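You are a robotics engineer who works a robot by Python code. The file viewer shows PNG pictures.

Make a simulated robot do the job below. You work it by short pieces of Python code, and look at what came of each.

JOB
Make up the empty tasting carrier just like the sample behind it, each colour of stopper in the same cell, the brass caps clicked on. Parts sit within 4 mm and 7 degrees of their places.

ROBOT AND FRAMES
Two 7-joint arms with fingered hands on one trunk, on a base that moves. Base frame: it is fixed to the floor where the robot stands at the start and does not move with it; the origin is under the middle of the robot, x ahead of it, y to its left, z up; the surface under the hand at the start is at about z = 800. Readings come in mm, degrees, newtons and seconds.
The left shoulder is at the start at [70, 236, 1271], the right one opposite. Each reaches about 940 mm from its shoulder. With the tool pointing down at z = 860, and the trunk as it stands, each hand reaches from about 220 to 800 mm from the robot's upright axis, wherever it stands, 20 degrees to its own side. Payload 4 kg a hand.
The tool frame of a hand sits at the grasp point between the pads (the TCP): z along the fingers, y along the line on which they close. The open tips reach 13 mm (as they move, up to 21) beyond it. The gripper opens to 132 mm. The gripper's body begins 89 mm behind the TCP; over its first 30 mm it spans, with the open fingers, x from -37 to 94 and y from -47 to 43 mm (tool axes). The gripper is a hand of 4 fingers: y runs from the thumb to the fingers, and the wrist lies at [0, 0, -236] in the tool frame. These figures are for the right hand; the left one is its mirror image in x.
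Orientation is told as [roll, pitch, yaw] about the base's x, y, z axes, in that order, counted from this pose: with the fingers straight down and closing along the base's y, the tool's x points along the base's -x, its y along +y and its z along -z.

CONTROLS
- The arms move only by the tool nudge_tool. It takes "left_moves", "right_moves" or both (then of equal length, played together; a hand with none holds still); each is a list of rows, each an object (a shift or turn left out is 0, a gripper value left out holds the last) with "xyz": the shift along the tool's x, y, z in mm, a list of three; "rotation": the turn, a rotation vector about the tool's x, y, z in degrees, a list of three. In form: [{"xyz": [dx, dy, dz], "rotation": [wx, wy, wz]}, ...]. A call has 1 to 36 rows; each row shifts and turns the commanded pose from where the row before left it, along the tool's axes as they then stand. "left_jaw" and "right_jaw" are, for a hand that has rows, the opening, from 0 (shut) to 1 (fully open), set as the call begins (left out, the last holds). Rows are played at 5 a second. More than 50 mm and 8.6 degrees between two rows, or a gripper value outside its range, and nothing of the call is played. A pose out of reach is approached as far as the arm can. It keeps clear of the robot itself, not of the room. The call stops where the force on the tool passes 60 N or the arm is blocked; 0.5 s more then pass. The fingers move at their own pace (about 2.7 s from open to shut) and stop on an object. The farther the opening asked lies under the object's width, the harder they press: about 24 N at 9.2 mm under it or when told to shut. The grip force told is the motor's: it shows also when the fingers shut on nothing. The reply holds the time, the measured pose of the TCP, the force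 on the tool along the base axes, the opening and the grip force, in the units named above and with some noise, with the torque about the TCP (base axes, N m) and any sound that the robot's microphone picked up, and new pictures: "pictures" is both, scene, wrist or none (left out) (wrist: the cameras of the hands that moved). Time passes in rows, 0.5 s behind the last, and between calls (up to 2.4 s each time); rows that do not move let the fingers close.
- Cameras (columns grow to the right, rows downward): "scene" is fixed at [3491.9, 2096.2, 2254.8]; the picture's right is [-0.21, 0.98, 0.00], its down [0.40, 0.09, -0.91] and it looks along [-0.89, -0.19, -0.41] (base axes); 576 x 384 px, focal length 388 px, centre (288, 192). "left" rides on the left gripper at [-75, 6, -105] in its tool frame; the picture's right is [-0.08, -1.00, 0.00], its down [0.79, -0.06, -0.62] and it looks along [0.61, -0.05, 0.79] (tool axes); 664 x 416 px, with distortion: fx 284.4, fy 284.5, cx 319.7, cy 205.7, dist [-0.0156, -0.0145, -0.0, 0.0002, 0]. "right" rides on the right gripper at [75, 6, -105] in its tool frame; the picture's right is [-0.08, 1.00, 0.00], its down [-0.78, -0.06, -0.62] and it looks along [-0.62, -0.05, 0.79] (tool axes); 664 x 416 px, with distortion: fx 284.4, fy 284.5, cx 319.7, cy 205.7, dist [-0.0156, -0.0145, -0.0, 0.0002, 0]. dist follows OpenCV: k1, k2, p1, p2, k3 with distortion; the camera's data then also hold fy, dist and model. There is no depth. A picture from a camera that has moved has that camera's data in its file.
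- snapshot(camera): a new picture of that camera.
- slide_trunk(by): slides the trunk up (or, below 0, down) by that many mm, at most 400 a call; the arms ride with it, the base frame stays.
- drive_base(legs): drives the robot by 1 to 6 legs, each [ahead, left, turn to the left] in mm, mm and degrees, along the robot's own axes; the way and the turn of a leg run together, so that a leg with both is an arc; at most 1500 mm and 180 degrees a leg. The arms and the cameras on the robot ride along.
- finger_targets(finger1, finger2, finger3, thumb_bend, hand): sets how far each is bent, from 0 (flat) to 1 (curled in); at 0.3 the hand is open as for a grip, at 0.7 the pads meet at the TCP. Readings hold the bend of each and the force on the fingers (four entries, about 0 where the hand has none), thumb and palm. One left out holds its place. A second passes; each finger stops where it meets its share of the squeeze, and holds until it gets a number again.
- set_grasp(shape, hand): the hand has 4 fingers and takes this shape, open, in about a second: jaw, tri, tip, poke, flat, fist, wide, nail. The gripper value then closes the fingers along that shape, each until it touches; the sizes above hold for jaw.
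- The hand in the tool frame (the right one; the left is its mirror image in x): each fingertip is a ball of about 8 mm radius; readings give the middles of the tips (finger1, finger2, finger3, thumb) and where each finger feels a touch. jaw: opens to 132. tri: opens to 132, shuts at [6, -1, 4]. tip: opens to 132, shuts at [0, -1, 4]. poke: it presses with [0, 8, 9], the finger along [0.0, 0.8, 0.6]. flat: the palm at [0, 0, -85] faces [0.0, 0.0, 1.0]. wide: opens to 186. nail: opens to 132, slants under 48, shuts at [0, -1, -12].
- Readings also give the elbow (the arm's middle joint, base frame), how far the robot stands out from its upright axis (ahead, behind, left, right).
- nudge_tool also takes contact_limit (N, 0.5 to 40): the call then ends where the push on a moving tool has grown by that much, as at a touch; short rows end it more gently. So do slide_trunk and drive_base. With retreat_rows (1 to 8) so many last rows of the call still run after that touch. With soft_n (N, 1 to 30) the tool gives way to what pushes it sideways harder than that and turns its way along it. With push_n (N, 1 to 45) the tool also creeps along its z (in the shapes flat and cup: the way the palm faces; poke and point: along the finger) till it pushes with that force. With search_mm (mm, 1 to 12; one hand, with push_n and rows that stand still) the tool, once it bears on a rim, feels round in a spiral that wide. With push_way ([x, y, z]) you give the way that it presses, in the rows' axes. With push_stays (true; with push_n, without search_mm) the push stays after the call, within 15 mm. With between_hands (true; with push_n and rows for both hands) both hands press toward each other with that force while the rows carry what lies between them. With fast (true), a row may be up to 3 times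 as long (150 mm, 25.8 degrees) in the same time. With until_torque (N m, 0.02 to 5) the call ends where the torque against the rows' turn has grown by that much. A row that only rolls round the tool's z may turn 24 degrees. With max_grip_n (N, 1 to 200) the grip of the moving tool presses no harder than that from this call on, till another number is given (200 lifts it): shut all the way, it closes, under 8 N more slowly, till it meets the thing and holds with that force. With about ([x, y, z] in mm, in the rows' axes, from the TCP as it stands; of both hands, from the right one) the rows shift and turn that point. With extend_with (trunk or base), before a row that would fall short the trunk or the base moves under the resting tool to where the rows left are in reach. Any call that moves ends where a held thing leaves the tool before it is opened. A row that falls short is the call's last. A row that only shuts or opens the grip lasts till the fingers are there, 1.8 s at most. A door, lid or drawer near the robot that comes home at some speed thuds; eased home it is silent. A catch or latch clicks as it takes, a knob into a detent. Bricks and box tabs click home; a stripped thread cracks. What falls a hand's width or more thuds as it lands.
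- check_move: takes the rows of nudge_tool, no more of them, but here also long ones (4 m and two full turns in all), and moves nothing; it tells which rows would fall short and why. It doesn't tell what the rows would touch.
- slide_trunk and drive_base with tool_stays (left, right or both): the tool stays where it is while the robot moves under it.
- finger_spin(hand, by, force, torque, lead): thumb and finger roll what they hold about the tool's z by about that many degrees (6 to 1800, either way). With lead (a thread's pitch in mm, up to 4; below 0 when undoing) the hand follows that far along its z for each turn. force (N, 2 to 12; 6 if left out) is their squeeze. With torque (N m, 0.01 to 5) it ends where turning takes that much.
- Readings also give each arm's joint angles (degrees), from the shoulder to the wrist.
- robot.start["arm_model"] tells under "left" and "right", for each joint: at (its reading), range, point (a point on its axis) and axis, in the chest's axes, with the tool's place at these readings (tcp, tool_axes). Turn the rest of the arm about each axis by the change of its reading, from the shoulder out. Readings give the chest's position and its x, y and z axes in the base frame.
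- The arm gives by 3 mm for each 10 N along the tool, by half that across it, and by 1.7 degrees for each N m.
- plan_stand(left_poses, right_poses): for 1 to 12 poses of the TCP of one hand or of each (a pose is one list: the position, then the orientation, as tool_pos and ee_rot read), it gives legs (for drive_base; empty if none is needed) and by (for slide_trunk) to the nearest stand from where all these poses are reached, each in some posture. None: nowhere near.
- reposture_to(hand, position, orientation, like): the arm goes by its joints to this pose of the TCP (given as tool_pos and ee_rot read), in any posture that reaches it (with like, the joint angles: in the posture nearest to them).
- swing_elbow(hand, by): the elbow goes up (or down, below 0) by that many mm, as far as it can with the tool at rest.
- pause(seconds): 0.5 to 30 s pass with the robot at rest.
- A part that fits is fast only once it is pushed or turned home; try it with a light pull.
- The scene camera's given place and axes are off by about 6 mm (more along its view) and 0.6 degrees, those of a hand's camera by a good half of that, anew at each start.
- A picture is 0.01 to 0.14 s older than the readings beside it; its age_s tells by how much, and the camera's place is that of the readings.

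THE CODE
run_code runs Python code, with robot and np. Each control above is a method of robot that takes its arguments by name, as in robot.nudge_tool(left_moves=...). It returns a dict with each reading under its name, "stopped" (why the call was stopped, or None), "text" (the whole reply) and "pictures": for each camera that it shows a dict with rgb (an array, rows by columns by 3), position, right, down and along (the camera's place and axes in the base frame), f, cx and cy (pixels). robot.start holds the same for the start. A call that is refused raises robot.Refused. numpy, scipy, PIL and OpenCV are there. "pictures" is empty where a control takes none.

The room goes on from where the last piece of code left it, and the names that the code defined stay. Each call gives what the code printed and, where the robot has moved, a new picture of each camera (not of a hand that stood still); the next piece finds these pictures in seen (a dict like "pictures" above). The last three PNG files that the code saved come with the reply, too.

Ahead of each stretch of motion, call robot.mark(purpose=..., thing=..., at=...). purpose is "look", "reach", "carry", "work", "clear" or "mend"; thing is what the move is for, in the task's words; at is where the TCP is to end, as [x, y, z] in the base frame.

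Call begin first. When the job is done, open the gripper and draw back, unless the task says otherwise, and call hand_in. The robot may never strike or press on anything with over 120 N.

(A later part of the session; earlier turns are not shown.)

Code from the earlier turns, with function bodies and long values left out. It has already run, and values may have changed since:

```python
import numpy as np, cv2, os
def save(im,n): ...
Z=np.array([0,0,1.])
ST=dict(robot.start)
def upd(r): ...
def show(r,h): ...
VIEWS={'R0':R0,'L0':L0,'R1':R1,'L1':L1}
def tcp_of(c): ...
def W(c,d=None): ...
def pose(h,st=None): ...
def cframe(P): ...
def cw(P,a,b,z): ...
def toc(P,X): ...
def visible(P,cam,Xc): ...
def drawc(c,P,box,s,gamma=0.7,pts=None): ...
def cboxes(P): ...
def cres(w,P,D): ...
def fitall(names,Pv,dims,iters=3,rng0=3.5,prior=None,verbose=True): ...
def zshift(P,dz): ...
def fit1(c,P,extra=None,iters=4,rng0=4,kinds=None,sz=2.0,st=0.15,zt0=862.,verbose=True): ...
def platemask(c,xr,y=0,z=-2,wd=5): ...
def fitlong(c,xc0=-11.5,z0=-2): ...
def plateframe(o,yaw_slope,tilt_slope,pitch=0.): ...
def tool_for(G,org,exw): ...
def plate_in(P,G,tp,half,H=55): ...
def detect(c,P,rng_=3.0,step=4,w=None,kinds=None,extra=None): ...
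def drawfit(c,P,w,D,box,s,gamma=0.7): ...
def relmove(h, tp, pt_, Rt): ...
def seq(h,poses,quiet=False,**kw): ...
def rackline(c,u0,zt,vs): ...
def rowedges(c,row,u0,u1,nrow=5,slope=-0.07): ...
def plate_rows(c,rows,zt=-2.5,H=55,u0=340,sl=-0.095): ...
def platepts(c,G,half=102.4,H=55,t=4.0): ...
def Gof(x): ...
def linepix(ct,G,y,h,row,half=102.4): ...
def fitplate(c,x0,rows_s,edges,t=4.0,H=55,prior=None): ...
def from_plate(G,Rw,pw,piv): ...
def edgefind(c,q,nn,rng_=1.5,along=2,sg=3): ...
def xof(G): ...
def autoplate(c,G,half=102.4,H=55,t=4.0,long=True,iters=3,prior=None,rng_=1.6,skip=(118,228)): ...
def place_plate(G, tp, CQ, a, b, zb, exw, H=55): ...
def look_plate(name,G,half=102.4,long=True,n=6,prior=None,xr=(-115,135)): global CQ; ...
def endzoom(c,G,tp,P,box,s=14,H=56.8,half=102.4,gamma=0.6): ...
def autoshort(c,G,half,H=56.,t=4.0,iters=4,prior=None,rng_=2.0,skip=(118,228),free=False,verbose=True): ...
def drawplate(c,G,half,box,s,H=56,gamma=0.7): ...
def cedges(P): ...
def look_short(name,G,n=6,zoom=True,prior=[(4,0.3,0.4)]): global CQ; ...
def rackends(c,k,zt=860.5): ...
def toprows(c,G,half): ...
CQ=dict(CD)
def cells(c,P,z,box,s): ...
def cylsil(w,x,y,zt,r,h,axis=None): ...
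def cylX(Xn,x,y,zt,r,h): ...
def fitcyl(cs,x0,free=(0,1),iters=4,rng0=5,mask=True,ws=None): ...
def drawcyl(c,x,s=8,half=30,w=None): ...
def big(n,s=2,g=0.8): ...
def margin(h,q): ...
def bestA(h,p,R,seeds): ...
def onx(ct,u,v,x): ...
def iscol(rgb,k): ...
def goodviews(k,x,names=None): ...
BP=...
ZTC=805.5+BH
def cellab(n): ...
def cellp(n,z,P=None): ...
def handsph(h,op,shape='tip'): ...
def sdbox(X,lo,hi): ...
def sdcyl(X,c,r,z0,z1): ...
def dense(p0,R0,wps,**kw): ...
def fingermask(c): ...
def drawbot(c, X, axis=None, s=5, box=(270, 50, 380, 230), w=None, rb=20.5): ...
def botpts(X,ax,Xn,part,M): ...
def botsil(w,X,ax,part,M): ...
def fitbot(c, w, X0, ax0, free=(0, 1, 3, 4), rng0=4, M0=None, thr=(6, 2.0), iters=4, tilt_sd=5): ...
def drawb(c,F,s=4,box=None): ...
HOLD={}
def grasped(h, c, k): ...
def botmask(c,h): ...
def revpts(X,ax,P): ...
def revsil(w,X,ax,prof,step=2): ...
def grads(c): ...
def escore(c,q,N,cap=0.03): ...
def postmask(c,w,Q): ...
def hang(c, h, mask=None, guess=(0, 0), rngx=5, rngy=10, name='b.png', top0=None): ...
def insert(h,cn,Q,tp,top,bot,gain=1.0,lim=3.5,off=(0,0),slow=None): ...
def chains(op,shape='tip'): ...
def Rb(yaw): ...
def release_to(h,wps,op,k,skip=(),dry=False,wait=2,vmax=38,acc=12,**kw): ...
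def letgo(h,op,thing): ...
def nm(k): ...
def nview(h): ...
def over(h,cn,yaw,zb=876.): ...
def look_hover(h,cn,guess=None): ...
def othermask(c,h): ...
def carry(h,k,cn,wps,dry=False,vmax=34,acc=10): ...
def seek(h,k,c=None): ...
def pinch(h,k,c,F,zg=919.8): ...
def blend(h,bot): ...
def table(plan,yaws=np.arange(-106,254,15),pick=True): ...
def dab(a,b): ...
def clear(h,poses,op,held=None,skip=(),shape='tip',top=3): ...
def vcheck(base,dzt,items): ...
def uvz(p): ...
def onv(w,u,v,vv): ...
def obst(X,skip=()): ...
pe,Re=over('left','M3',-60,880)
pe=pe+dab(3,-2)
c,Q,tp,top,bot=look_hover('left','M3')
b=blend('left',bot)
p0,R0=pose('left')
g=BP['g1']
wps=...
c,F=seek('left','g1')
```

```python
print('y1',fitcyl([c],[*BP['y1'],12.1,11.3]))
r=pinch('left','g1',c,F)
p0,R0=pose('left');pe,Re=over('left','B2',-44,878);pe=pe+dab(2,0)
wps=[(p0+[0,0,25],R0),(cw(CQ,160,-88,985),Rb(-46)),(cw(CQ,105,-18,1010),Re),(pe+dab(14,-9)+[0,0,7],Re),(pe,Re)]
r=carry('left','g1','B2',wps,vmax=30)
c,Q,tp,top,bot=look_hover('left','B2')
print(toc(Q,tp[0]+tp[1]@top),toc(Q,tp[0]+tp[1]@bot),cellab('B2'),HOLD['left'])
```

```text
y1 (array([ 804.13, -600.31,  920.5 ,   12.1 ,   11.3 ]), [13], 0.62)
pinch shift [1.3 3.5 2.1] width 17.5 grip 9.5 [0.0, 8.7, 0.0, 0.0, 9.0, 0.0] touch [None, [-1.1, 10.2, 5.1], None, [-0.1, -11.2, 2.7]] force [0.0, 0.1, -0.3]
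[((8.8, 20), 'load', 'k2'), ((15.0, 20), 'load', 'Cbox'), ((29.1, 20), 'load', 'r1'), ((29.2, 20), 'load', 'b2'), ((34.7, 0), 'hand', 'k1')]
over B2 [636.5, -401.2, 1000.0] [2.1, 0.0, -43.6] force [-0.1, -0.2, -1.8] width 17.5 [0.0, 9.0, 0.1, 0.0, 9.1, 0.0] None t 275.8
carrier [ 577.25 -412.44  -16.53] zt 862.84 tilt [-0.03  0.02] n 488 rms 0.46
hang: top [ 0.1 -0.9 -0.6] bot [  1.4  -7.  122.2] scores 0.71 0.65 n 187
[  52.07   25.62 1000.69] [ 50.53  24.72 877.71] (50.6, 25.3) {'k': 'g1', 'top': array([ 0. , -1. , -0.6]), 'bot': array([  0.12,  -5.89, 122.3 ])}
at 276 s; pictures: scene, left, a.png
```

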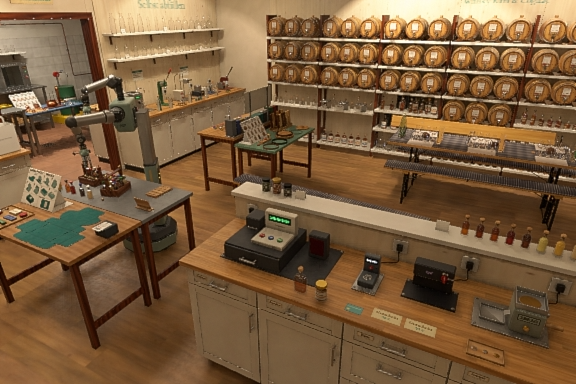

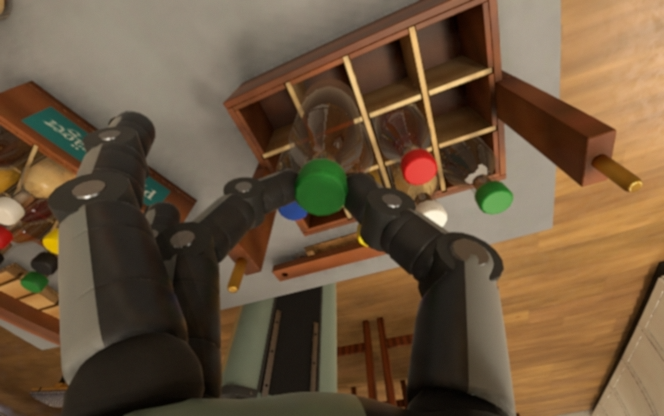

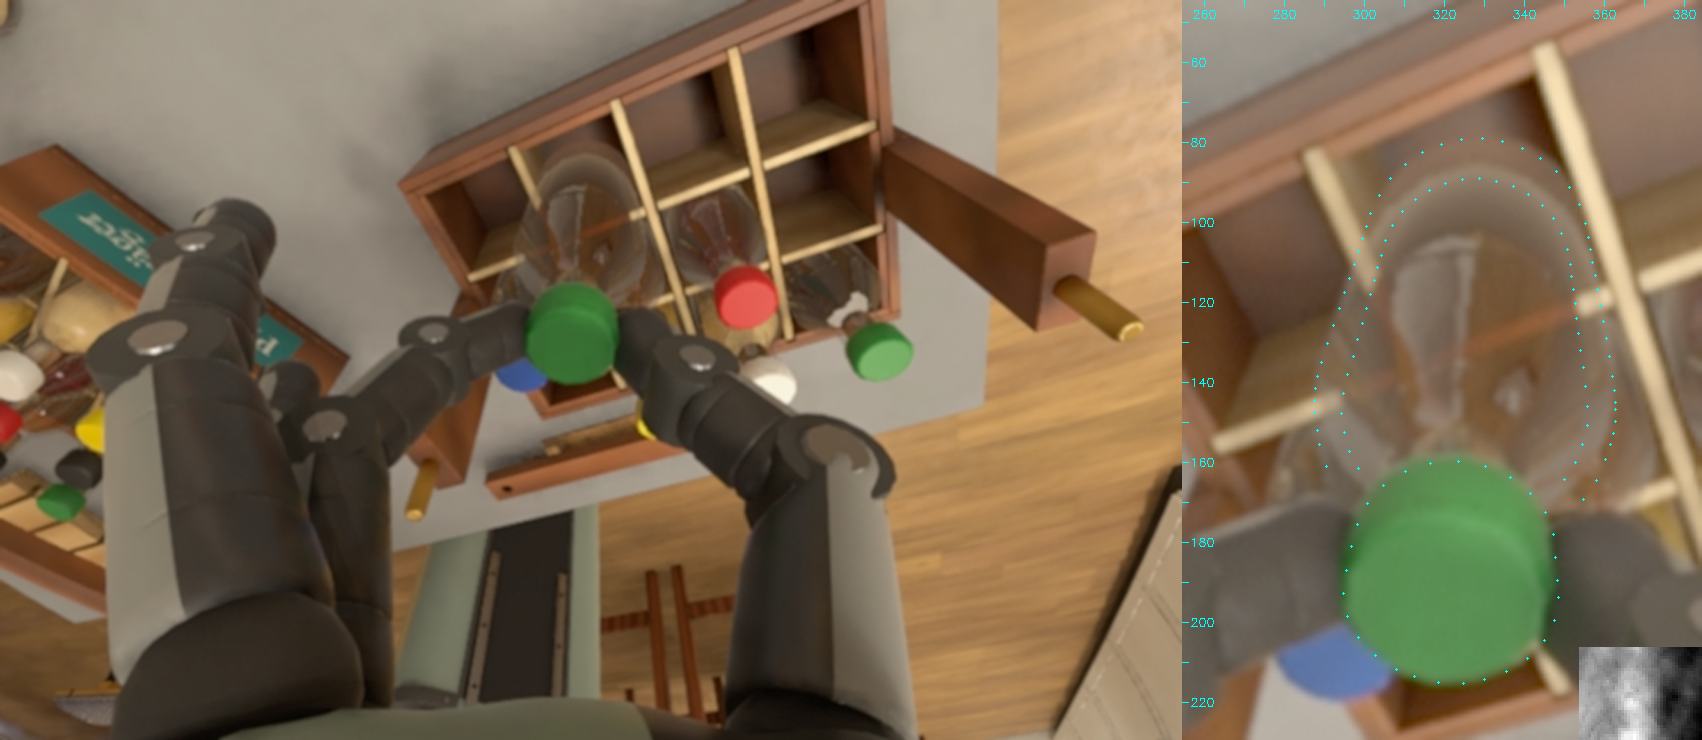

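```python
for k in('g2','r1'):
    f=fitcyl([c],[*BP[k],12.1,11.3],ws=[W(c)]);print(k,toc(Q,f[0][:3]).round(1),f[1:])
r=insert('left','B2',Q,tp,top,blend('left',bot))
BP['g1']=cellp('B2',ZTC)
for y in range(-86,-68,2): print(y,clear('left',[(cellp('M4',ZTC+dz-0.7),Rb(y)) for dz in(0,12,25,50,75)],32,skip=('y1',)))
```

```text
g2 [-48.4 -73.6 928.5] ([58], 0.24)
r1 [  0.3 -26.5 928.5] ([43], 0.67)
top [  52.1   25.6 1000.7] bot [ 51.1  24.4 877.7] cell [50.6 25.3] turn [ 0.4 -0.6  0. ]
t=280.0; stopped=None; tool_pos=[633.9, -404.0, 926.2]; ee_rot=[2.9, 0.1, -43.6]; contact_force=[0.2, -0.5, 0.5]; torque=[-0.01, -0.01, 0.01]; grip_width=17.6; grasp_force=10.1; finger forces=[0.0, 9.0, 0.0, 0.0, 9.6, 0.1]; fingertips=[[-23.3, 78.3, 4.6], [0.1, 14.5, 5.2], [22.9, 78.1, 3.5], [0.9, -17.6, 2.3]]; joint angles=[84.7, 32.3, -124.4, 108.4, -58.2, -15.0, -82.6] uv [ 720.7  -213.62]
  >> ["left joints allow a turn about the tool's z of: [90.0, -260.0]"]
rows 20 foot above floor -1.7 [None, [-1.1, 10.1, 5.4], None, [-0.3, -10.2, 2.3]]
-86 [((3.7, 0), 'hand', 'g2'), ((11.0, 2), 'hand', 'Cpost-1'), ((27.4, 0), 'hand', 'r1')]
-84 [((4.4, 0), 'hand', 'g2'), ((10.0, 0), 'hand', 'Cpost-1'), ((26.6, 0), 'hand', 'r1')]
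-82 [((5.2, 0), 'hand', 'g2'), ((9.1, 0), 'hand', 'Cpost-1'), ((25.8, 0), 'hand', 'r1')]
-80 [((6.0, 0), 'hand', 'g2'), ((8.2, 0), 'hand', 'Cpost-1'), ((25.0, 0), 'hand', 'r1')]
-78 [((6.9, 0), 'hand', 'g2'), ((7.3, 2), 'hand', 'Cpost-1'), ((24.1, 0), 'hand', 'g1')]
-76 [((6.2, 0), 'hand', 'Cpost-1'), ((7.7, 0), 'hand', 'g2'), ((21.8, 0), 'hand', 'g1')]
-74 [((5.1, 0), 'hand', 'Cpost-1'), ((8.6, 0), 'hand', 'g2'), ((18.7, 0), 'hand', 'g1')]
-72 [((4.0, 0), 'hand', 'Cpost-1'), ((9.5, 0), 'hand', 'g2'), ((15.7, 0), 'hand', 'g1')]
-70 [((2.9, 2), 'hand', 'Cpost-1'), ((10.5, 0), 'hand', 'g2'), ((12.9, 0), 'hand', 'g1')]
at 280 s; pictures: scene, left
```

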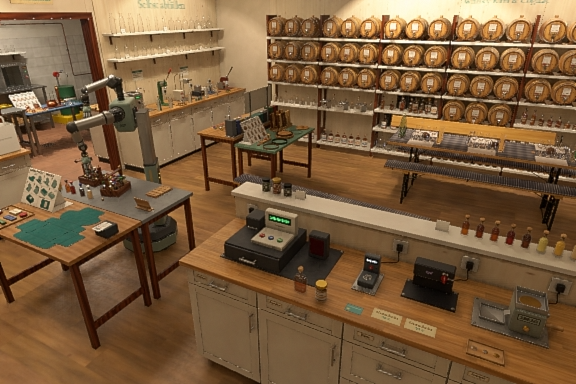

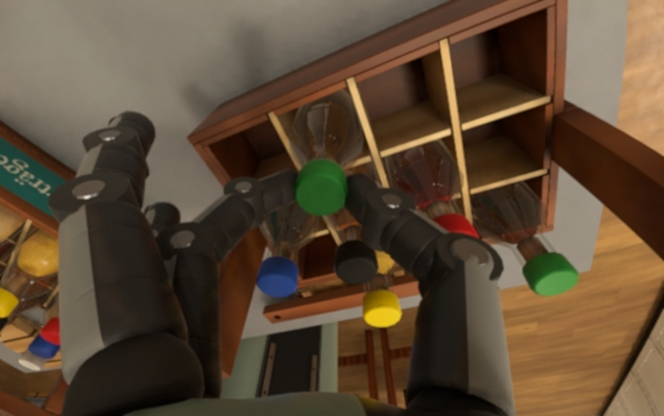

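```python
p0,R0=pose('left');BP['y1'][:2]=(804.3,-600.5);g=BP['y1']
wps=[(p0+[0,0,22],R0),(cw(CQ,88,0,972),Rb(-50)),(cw(CQ,190,-72,980),Rb(-64)),(np.r_[g[:2],972],Rb(-72))]
release_to('left',wps,41,'y1',dry=True)
print(clear('left',[(np.r_[g[:2],z],Rb(-72)) for z in(960,940,920)],41))
letgo('left',41,nm('g1'))
robot.mark(purpose='reach',thing=nm('y1'),at=[*g[:2],920.])
r=release_to('left',wps,41,'y1',wait=0,vmax=34)
c=nview('left');f=fitcyl([c],[*BP['y1'],12.1,11.3],rng0=8);print(f,tcp_of(c)[0])
off=f[0][:2]-tcp_of(c)[0][:2];assert np.linalg.norm(off)<5,off
dz=920.5-(tcp_of(c)[0][2]+r['left_tool_pos'][2])/2
r=upd(robot.slide_trunk(by=float(dz)));show(r,'left');print(r['chest position'])
c,F=seek('left','y1')
```

```text
[((7.6, 0), 'hand', 'g1'), ((21.2, 0), 'hand', 'r1'), ((25.3, 0), 'hand', 'k2'), ((36.8, 0), 'hand', 'Cpost+1')]
rows 12
[((7.4, 2), 'hand', 'y1'), ((44.9, 0), 'hand', 'easel'), ((57.3, 2), 'hand', 'k1')]
let go: width 41.0 force [-0.2, 0.5, 0.2] fingers [0.0, 0.0, 0.1, 0.0, 0.1, 0.1] t 281.7
[((8.3, 0), 'hand', 'g1'), ((21.1, 0), 'hand', 'r1'), ((23.6, 0), 'hand', 'k2'), ((35.3, 0), 'hand', 'Cpost+1')]
t=284.4; stopped=None; tool_pos=[805.0, -603.5, 973.9]; ee_rot=[2.2, -0.4, -71.9]; contact_force=[-1.2, -0.2, -0.4]; torque=[-0.01, 0.01, 0.0]; grip_width=41.0; grasp_force=0.0; finger forces=[0.0, 0.0, 0.0, 0.0, 0.1, 0.0]; fingertips=[[-23.1, 99.2, -10.1], [0.1, 27.8, 5.7], [22.9, 102.3, -12.1], [0.5, -31.4, 3.7]]; joint angles=[87.7, 19.1, -127.7, 52.8, -57.4, 18.2, -144.0] uv [ 940.16 -358.23]
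  >> ["left joints allow a turn about the tool's z of: [40.0, -360.0]"]
  rows 11 err [ 0.7 -3.   1.9]
(array([ 803.98, -599.64,  920.5 ,   12.1 ,   11.3 ]), [55], 0.84) [ 804.93 -602.26  971.02]
t=285.6; stopped=None; tool_pos=[805.6, -601.4, 921.9]; ee_rot=[2.0, -0.4, -71.9]; contact_force=[-0.2, 0.2, -0.6]; torque=[-0.05, -0.01, -0.02]; grip_width=41.0; grasp_force=0.1; finger forces=[0.0, 0.0, 0.0, 0.1, 0.0, 0.0]; fingertips=[[-23.1, 99.2, -10.1], [0.1, 27.8, 5.7], [22.9, 102.3, -12.1], [0.5, -31.4, 3.7]]; joint angles=[88.7, 19.3, -128.5, 54.0, -57.1, 18.5, -143.1] uv [ 940.16 -356.05]
[310.2, -97.9, 1396.1]
L77 bottle [ 804.3 -598.8  920.4] [60, 55] 0.5 tcp [ 805.2 -601.9  921.6] in tool [3.2 0.  1.3]
at 286 s; pictures: scene, right, left, a.png
```

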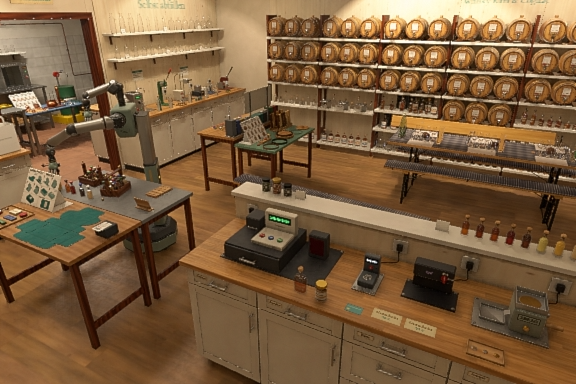

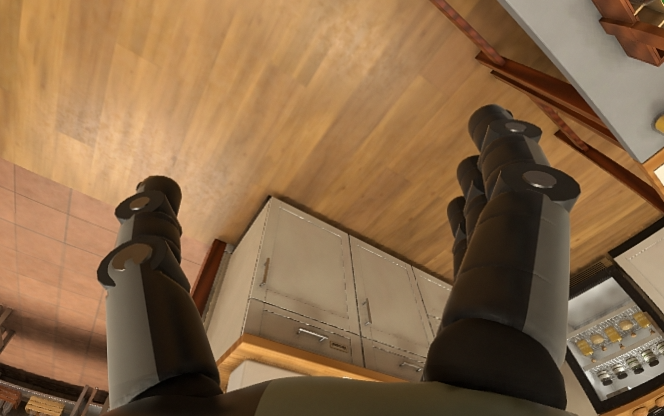

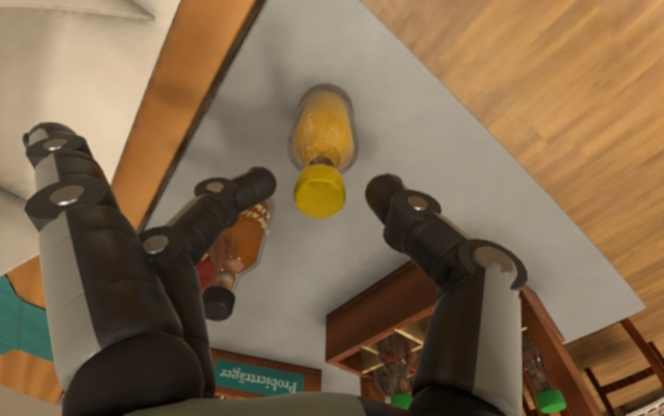

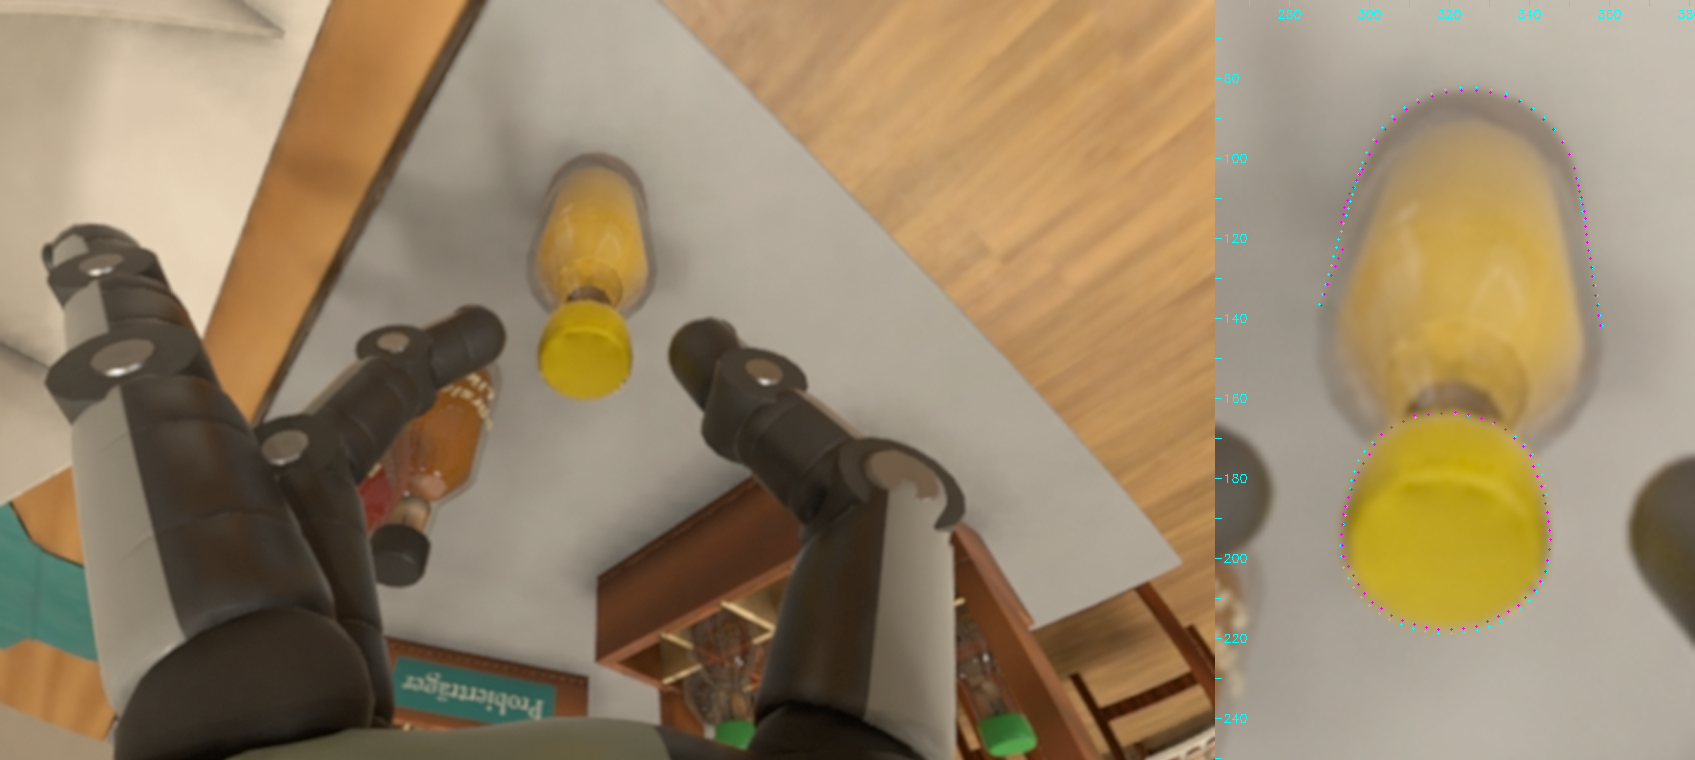

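```python
r=pinch('left','y1',c,F,zg=920.3)
robot.mark(purpose='carry',thing=nm('y1'),at=[float(x) for x in cellp('M4',928)])
r=upd(robot.slide_trunk(by=54.));show(r,'left')
p0,R0=pose('left');pe,Re=over('left','M4',-78,893);pe=pe+dab(4,3)
wps=[(cw(CQ,200,-100,1005),Rb(-74)),(cw(CQ,110,-76,1020),Re),(pe+dab(40,0)+[0,0,4],Re),(pe,Re)]
r=carry('left','y1','M4',wps,vmax=30,acc=8)
c,Q,tp,top,bot=look_hover('left','M4')
print(toc(Q,tp[0]+tp[1]@top),toc(Q,tp[0]+tp[1]@bot),cellab('M4'),HOLD['left'])
```

```text
pinch shift [3.2 1.  1.5] width 17.9 grip 9.8 [0.1, 8.8, 0.1, 0.1, 8.6, 0.0] touch [None, [0.0, 10.0, 4.1], None, [0.2, -12.0, 3.1]] force [-0.8, -0.4, -0.5]
t=288.7; stopped=None; tool_pos=[805.5, -600.2, 972.9]; ee_rot=[2.2, -0.2, -72.2]; contact_force=[-0.3, 0.3, -2.1]; torque=[0.01, -0.04, -0.01]; grip_width=17.3; grasp_force=10.1; finger forces=[0.0, 8.5, 0.1, 0.0, 8.5, 0.1]; fingertips=[[-23.3, 81.9, 1.5], [-0.7, 15.5, 4.4], [23.4, 76.6, 3.7], [0.5, -19.5, 3.0]]; joint angles=[88.4, 19.7, -128.1, 54.5, -57.2, 17.9, -143.4] uv [ 939.73 -354.92]
[((5.3, 23), 'load', 'r1'), ((8.4, 23), 'load', 'Cpost-1'), ((11.3, 23), 'load', 'g2'), ((21.3, 22), 'hand', 'Cpost-1'), ((28.7, 23), 'load', 'w2')]
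over M4 [560.7, -483.8, 1015.9] [2.5, 0.2, -77.8] force [-0.7, 0.3, -2.8] width 17.3 [0.0, 8.5, 0.0, 0.0, 8.4, 0.0] None t 291.7
carrier [ 577.74 -411.72  -16.37] zt 863.5 tilt [0.03 0.04] n 371 rms 0.43
hang: top [ 1.5 -0.5 -0.2] bot [  2.1  -8.6 122.5] scores 0.72 0.61 n 160
[   2.21  -72.44 1016.41] [ -0.65 -72.65 893.44] (0.0, -75.9) {'k': 'y1', 'top': array([ 0.  , -1.  , -0.22]), 'bot': array([  0.99,  -5.51, 122.69])}
at 292 s; pictures: scene, right, left, a.png
```

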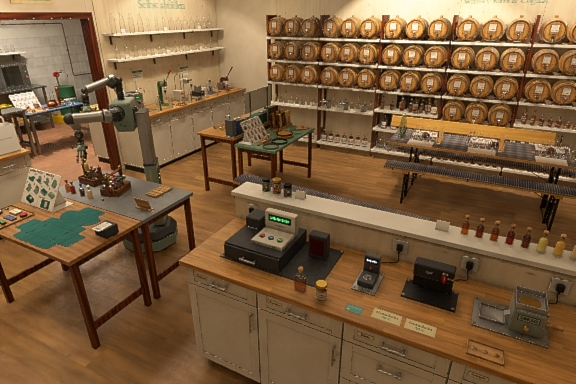

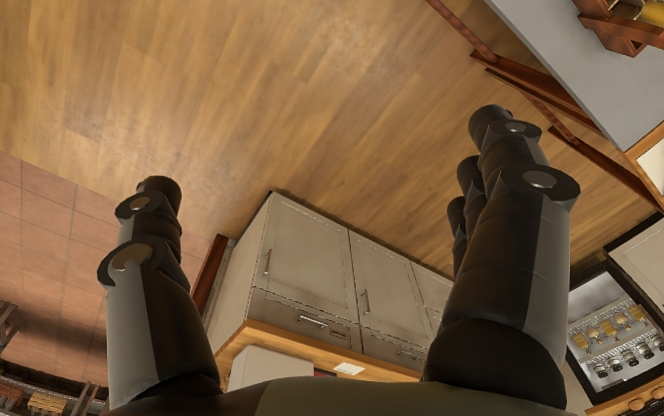

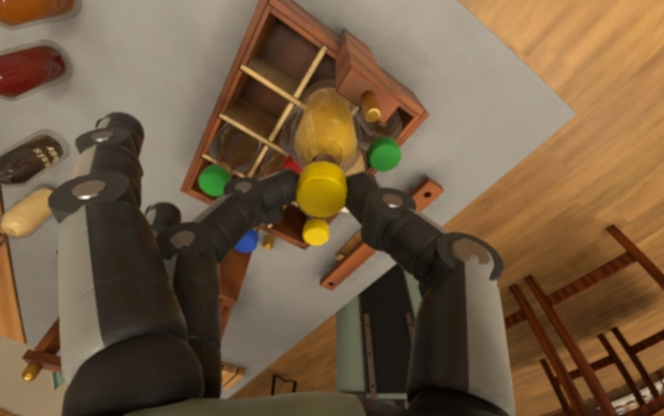

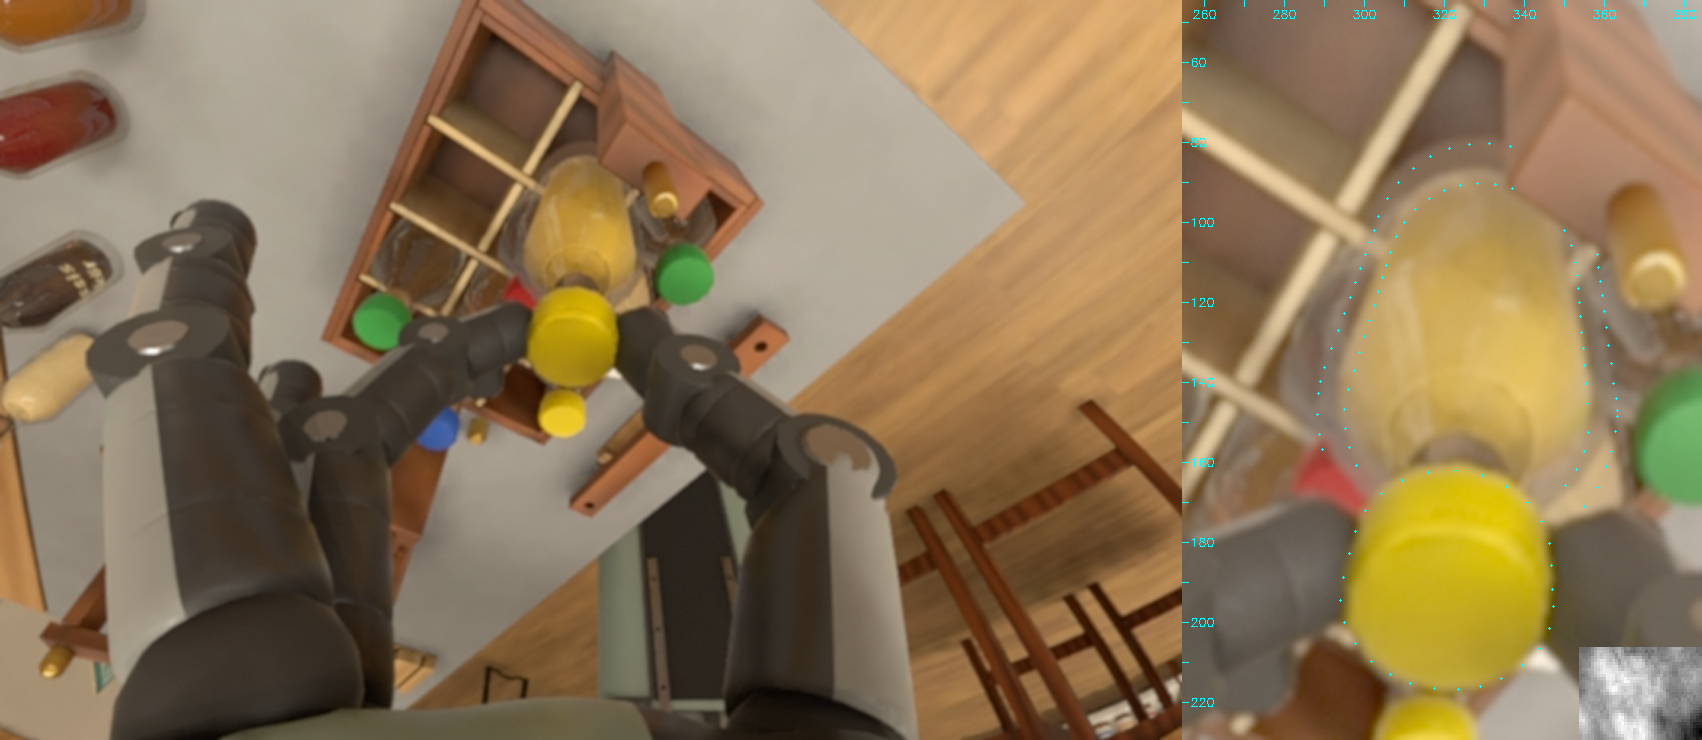

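```python
print(toc(Q,fitcyl([c],[*BP['g2'],12.1,11.3])[0][:3]))
r=insert('left','M4',Q,tp,np.array([0.8,-0.7,-0.2]),np.array([1.1,-7.5,122.6]))
c=nview('left');save(big(c),'a.png')
```

```text
[-48.62 -74.67 928.5 ]
top [   2.4  -73.1 1016.4] bot [  0.8 -73.  893.4] cell [  0.  -75.9] turn [-0.3 -0.7  0. ]
t=297.4; stopped=stopped in row 22 (left hand): the force on the tool changed by as much as was asked; the commanded pose now lies on the row's line, as far along as the tool got; tool_pos=[557.8, -486.0, 927.4]; ee_rot=[3.0, -0.3, -77.8]; contact_force=[-1.9, 0.7, -0.4]; torque=[-0.04, -0.02, 0.02]; grip_width=17.3; grasp_force=10.5; finger forces=[0.0, 9.0, 0.1, 0.1, 9.0, 0.1]; fingertips=[[-23.3, 81.9, 1.5], [-0.7, 15.5, 4.4], [23.4, 76.6, 3.7], [0.5, -19.5, 3.0]]; joint angles=[83.5, 14.7, -121.8, 94.1, -59.5, -10.3, -110.9] uv [ 670.15 -313.42]
  >> ["left joints allow a turn about the tool's z of: [70.0, -290.0]", "stopped in row 22 (left hand): the force on the tool changed by as much as was asked; the commanded pose now lies on the row's line, as far along as the tool got"]
rows 22 foot above floor -1.5 [None, [0.7, 10.5, 4.7], None, [-0.2, -11.9, 2.7]]
at 297 s; pictures: scene, left, a.png
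```

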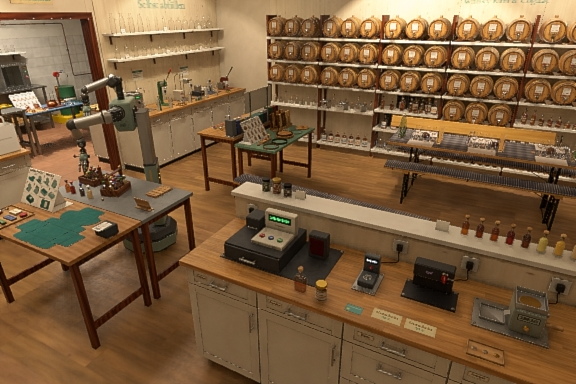

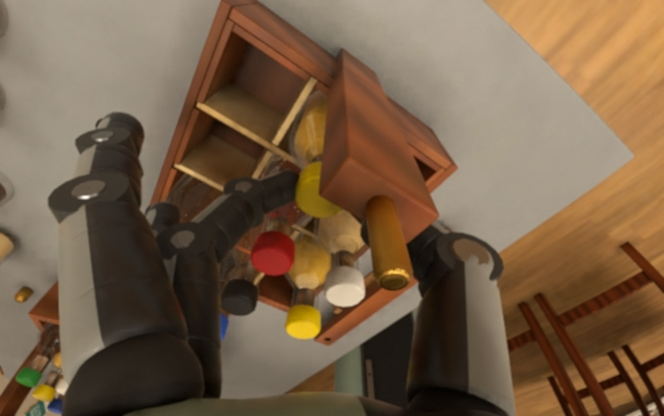

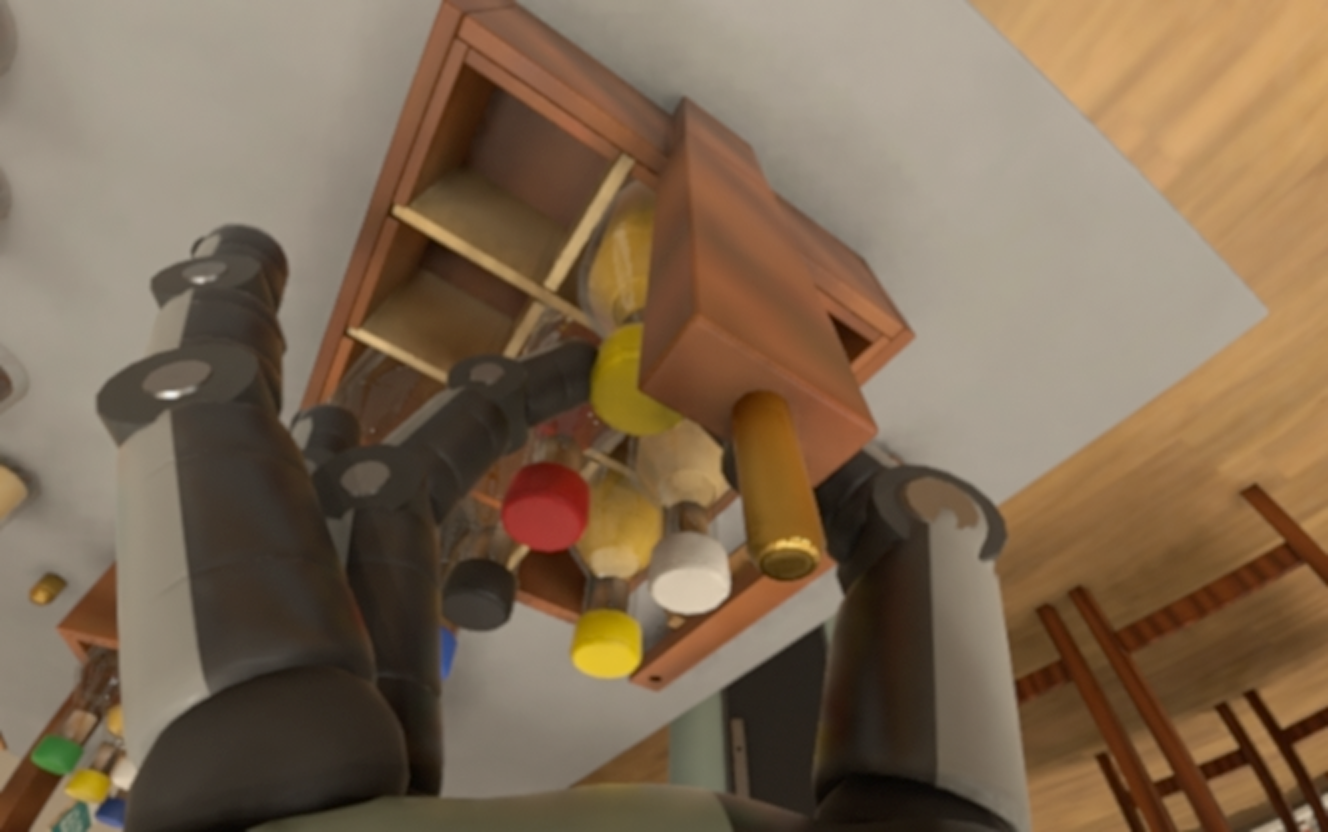

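```python
BP['y1']=cellp('M4',ZTC);BP['g2']=cw(CQ,-49,-74.7,ZTC)
c=VIEWS['L78'];w=W(c)
table([('left','w1','B1'),('left','b1','B4'),('left','k1','B3'),('left','r2','F1')],yaws=np.arange(-84,48,6))
p0,R0=pose('left');g=BP['w1']
wps=[(p0+[0,0,25],R0),(cw(CQ,14,-64,985),Rb(-76)),(cw(CQ,95,20,1000),Rb(-62)),(cw(CQ,200,205,992),Rb(-42)),(np.r_[g[:2],962],Rb(-34))]
release_to('left',wps,34,'w1',dry=True)
```

```text
-84  -78  -72  -66  -60  -54  -48  -42  -36  -30  -24  -18  -12   -6    0    6   12   18   24   30   36   42
w1        30   30   30   30   30   30   30   30   30   30   30   30   30   30   27   22   21   23   17    8    1    3
B1         3    6    9   12   13   10    7    5    2    0    0   -1    0    0    1   -4   -9  -14  -14  -11   -8   -6
b1        30   30   30   30   30   30   30   30   30   30   30   30   30   30   30   30   30   30   30   30   30   30
B4        -3   -8  -13  -13  -12   -8   -3    1    0    0    3    7    5    1   -1   -7  -10   -7   -1    1   -4   -9
k1        30   30   30   22   15    8    0   -5  -10   -9   -4    2   -2   -8  -10   -7   -1    5   13   20   27   30
B3         3    6    9   12   13   10    7    4    0    0    0   -1    0    0   -1   -7  -10   -7   -1    1   -4   -9
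r2        30   30   30   30   30   30   30   30   30   30   30   30   30   30   30   30   30   30   30   30   30   30
F1        -4   -4   -7   -8  -12  -11  -12   -7   -1    0    0   -1    0    0    1    3    6    9   12   13   10    7
[((5.8, 0), 'hand', 'Cpost-1'), ((5.8, 0), 'hand', 'y1'), ((9.1, 0), 'hand', 'g2'), ((26.2, 0), 'hand', 'r1')]
rows 18
at 297 s; pictures: scene
```

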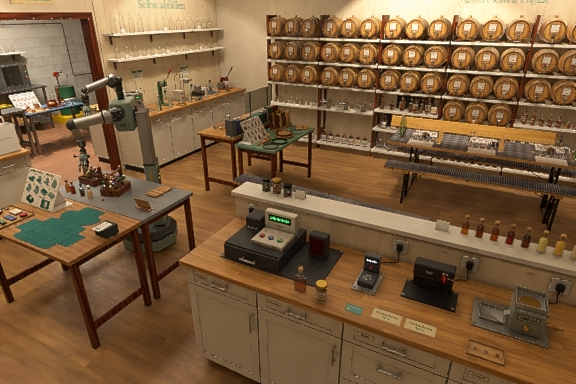

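```python
letgo('left',34,nm('y1'))
robot.mark(purpose='reach',thing=nm('w1'),at=[*g[:2],920.])
r=release_to('left',wps,34,'w1',wait=0,vmax=36,acc=10)
c=nview('left');f=fitcyl([c],[*BP['w1'],12.1,11.3],rng0=12);F=fitbot(c,W(c),f[0][:3],Z,free=(0,1));print(f,F['top'],F['n'],F['med'],tcp_of(c)[0])
save(np.hstack([big(c,1.83)[:760],drawb(c,F,4)]),'a.png')
```

```text
let go: width 33.9 force [0.3, -1.0, -0.4] fingers [0.0, 0.0, 0.0, 0.0, 0.0, 0.0] t 299.1
[((5.8, 1), 'hand', 'Cpost-1'), ((6.8, 0), 'hand', 'y1'), ((9.7, 0), 'hand', 'g2'), ((26.5, 0), 'hand', 'r1')]
t=303.6; stopped=None; tool_pos=[909.2, -210.5, 959.3]; ee_rot=[2.1, 0.1, -34.3]; contact_force=[-0.9, -0.9, 0.5]; torque=[-0.03, 0.02, 0.01]; grip_width=33.9; grasp_force=0.1; finger forces=[0.0, 0.0, 0.0, 0.1, 0.0, 0.1]; fingertips=[[-22.6, 101.7, -12.3], [0.5, 25.8, 4.0], [22.0, 102.7, -11.4], [-0.3, -26.7, 3.8]]; joint angles=[90.0, 85.7, -125.0, 106.5, -57.7, -10.7, -128.4] uv [932.    48.26]
  >> ["left joints allow a turn about the tool's z of: [40.0, -300.0]"]
  rows 17 err [ 2.2 -3.  -2.7]
(array([ 907.73, -204.56,  920.5 ,   12.1 ,   11.3 ]), [51], 0.35) [ 907.56 -204.46  920.5 ] [51, 43] 0.42 [ 907.45 -209.5   958.56]
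at 304 s; pictures: scene, left, a.png
```

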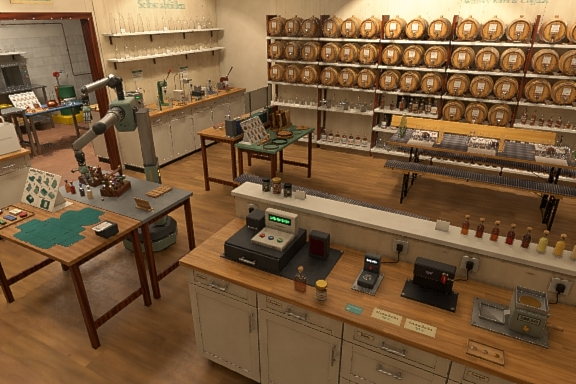

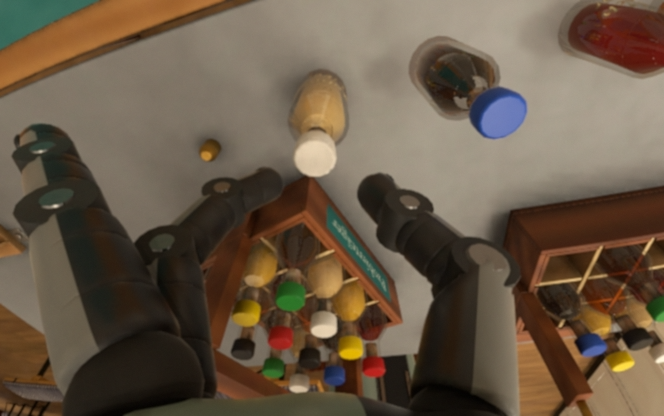

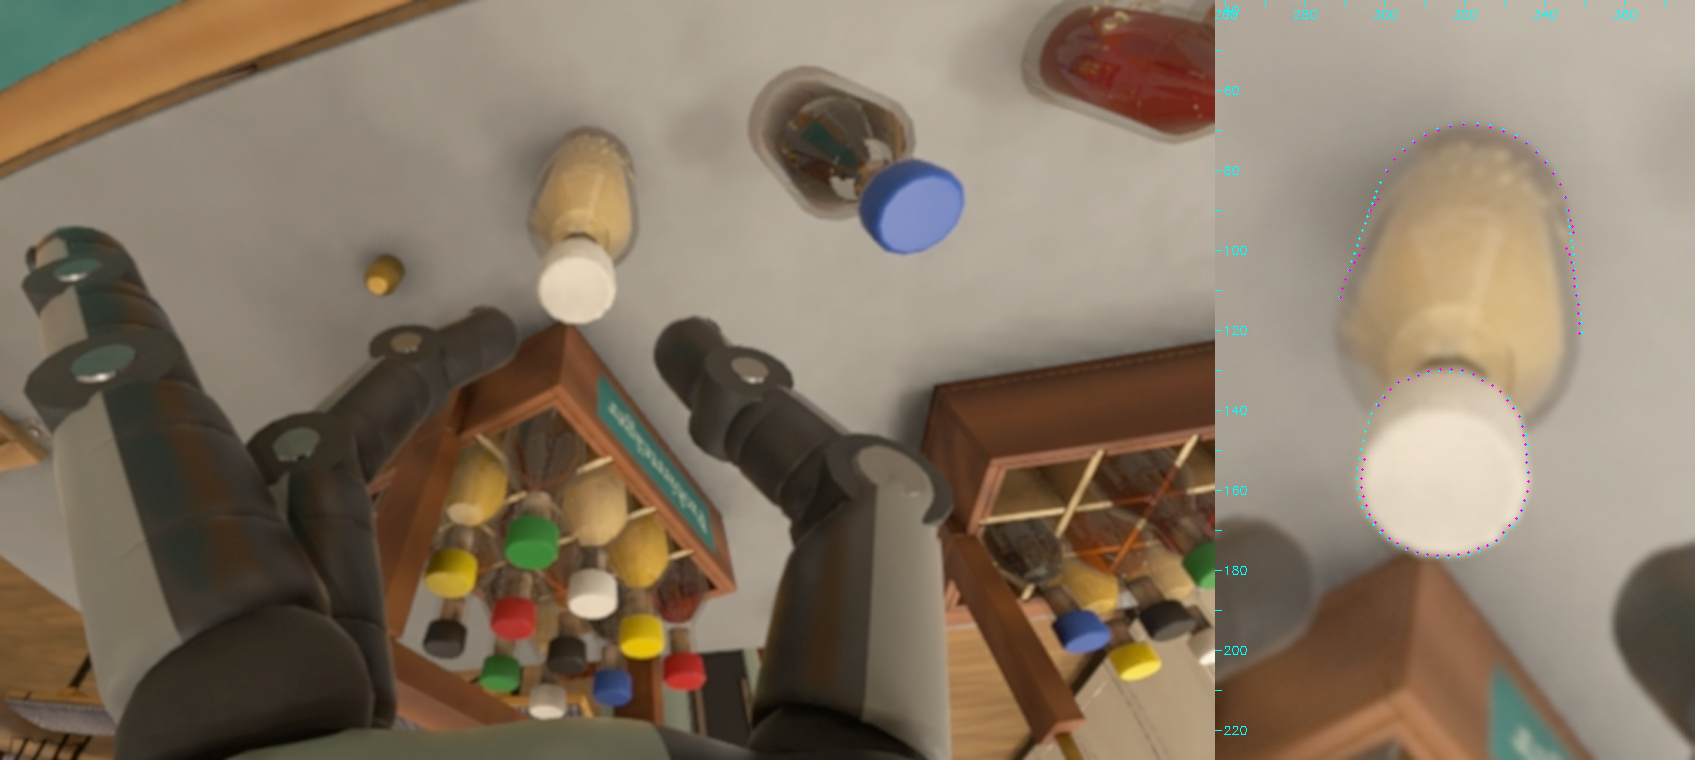

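```python
print('b1',fitcyl([c],[*BP['b1'],12.1,11.3]))
BP['w1'][:2]=F['top'][:2];p,R=tcp_of(c);zavg=(p[2]+ST['left_tool_pos'][2])/2
Rt=Rb(-34);pe=np.r_[F['top'][:2],919.8+(p[2]-zavg)]-Rt@np.array([0,-1.,0])
r=seq('left',[(p+(pe-p)*np.array([f,f,g_]),Rt) for f,g_ in((.6,.2),(1,.55),(1,.85),(1,1))])
c,F=seek('left','w1')
r=pinch('left','w1',c,F)
p0,R0=pose('left');pe,Re=over('left','B1',-62,882);pe=pe+dab(3,1)
wps=[(p0+[0,0,20],R0),(cw(CQ,215,250,975),Rb(-38)),(cw(CQ,140,150,1012),Rb(-50)),(pe+dab(26,16)+[0,0,8],Rb(-60)),(pe,Re)]
r=carry('left','w1','B1',wps,vmax=32,acc=9)
c,Q,tp,top,bot=look_hover('left','B1')
print(toc(Q,tp[0]+tp[1]@top),toc(Q,tp[0]+tp[1]@bot),cellab('B1'),HOLD['left'])
```

```text
b1 (array([ 882.55, -299.49,  920.5 ,   12.1 ,   11.3 ]), [59], 0.73)
t=304.8; stopped=None; tool_pos=[909.2, -203.3, 919.6]; ee_rot=[2.1, 0.2, -34.3]; contact_force=[-0.3, -0.1, 0.1]; torque=[-0.04, -0.03, 0.0]; grip_width=33.9; grasp_force=0.0; finger forces=[0.1, 0.0, 0.1, 0.0, 0.0, 0.0]; fingertips=[[-22.6, 101.7, -12.3], [0.5, 25.8, 4.0], [22.0, 102.7, -11.4], [-0.3, -26.7, 3.8]]; joint angles=[84.2, 82.1, -127.2, 102.4, -49.4, -10.5, -129.4] uv [930.02  55.18]
  >> ["left joints allow a turn about the tool's z of: [40.0, -300.0]"]
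L81 bottle [ 908.5 -204.1  920. ] [44, 46] 0.29 tcp [ 908.6 -203.2  918.6] in tool [-0.4 -0.7 -1.4]
pinch shift [0. 0. 0.] width 16.9 grip 10.3 [0.1, 8.5, 0.1, 0.1, 8.7, 0.0] touch [None, [-0.4, 9.7, 5.0], None, [1.4, -10.7, 4.3]] force [0.4, -0.9, -0.5]
[((7.7, 28), 'load', 'g1'), ((9.6, 28), 'load', 'b2'), ((18.9, 28), 'load', 'Cbox'), ((24.9, 28), 'load', 'Cpost+1'), ((27.9, 8), 'load', 'b1')]
over B1 [651.4, -354.5, 1003.2] [2.6, -0.1, -61.8] force [0.0, 0.5, -2.3] width 16.8 [0.1, 8.4, 0.0, 0.0, 8.4, 0.0] None t 311.0
carrier [ 577.98 -412.12  -16.27] zt 863.05 tilt [ 0.2  -0.08] n 204 rms 0.65
hang: top [-0.5 -1.  -1.4] bot [ -0.5  -5.  121.5] scores 0.75 0.72 n 187
[  52.83   73.86 1003.92] [ 54.06  74.99 880.93] (50.6, 75.9) {'k': 'w1', 'top': array([-0.4 , -0.74, -1.43]), 'bot': array([ -0.45,  -5.1 , 121.49])}
at 311 s; pictures: scene, left, a.png
```

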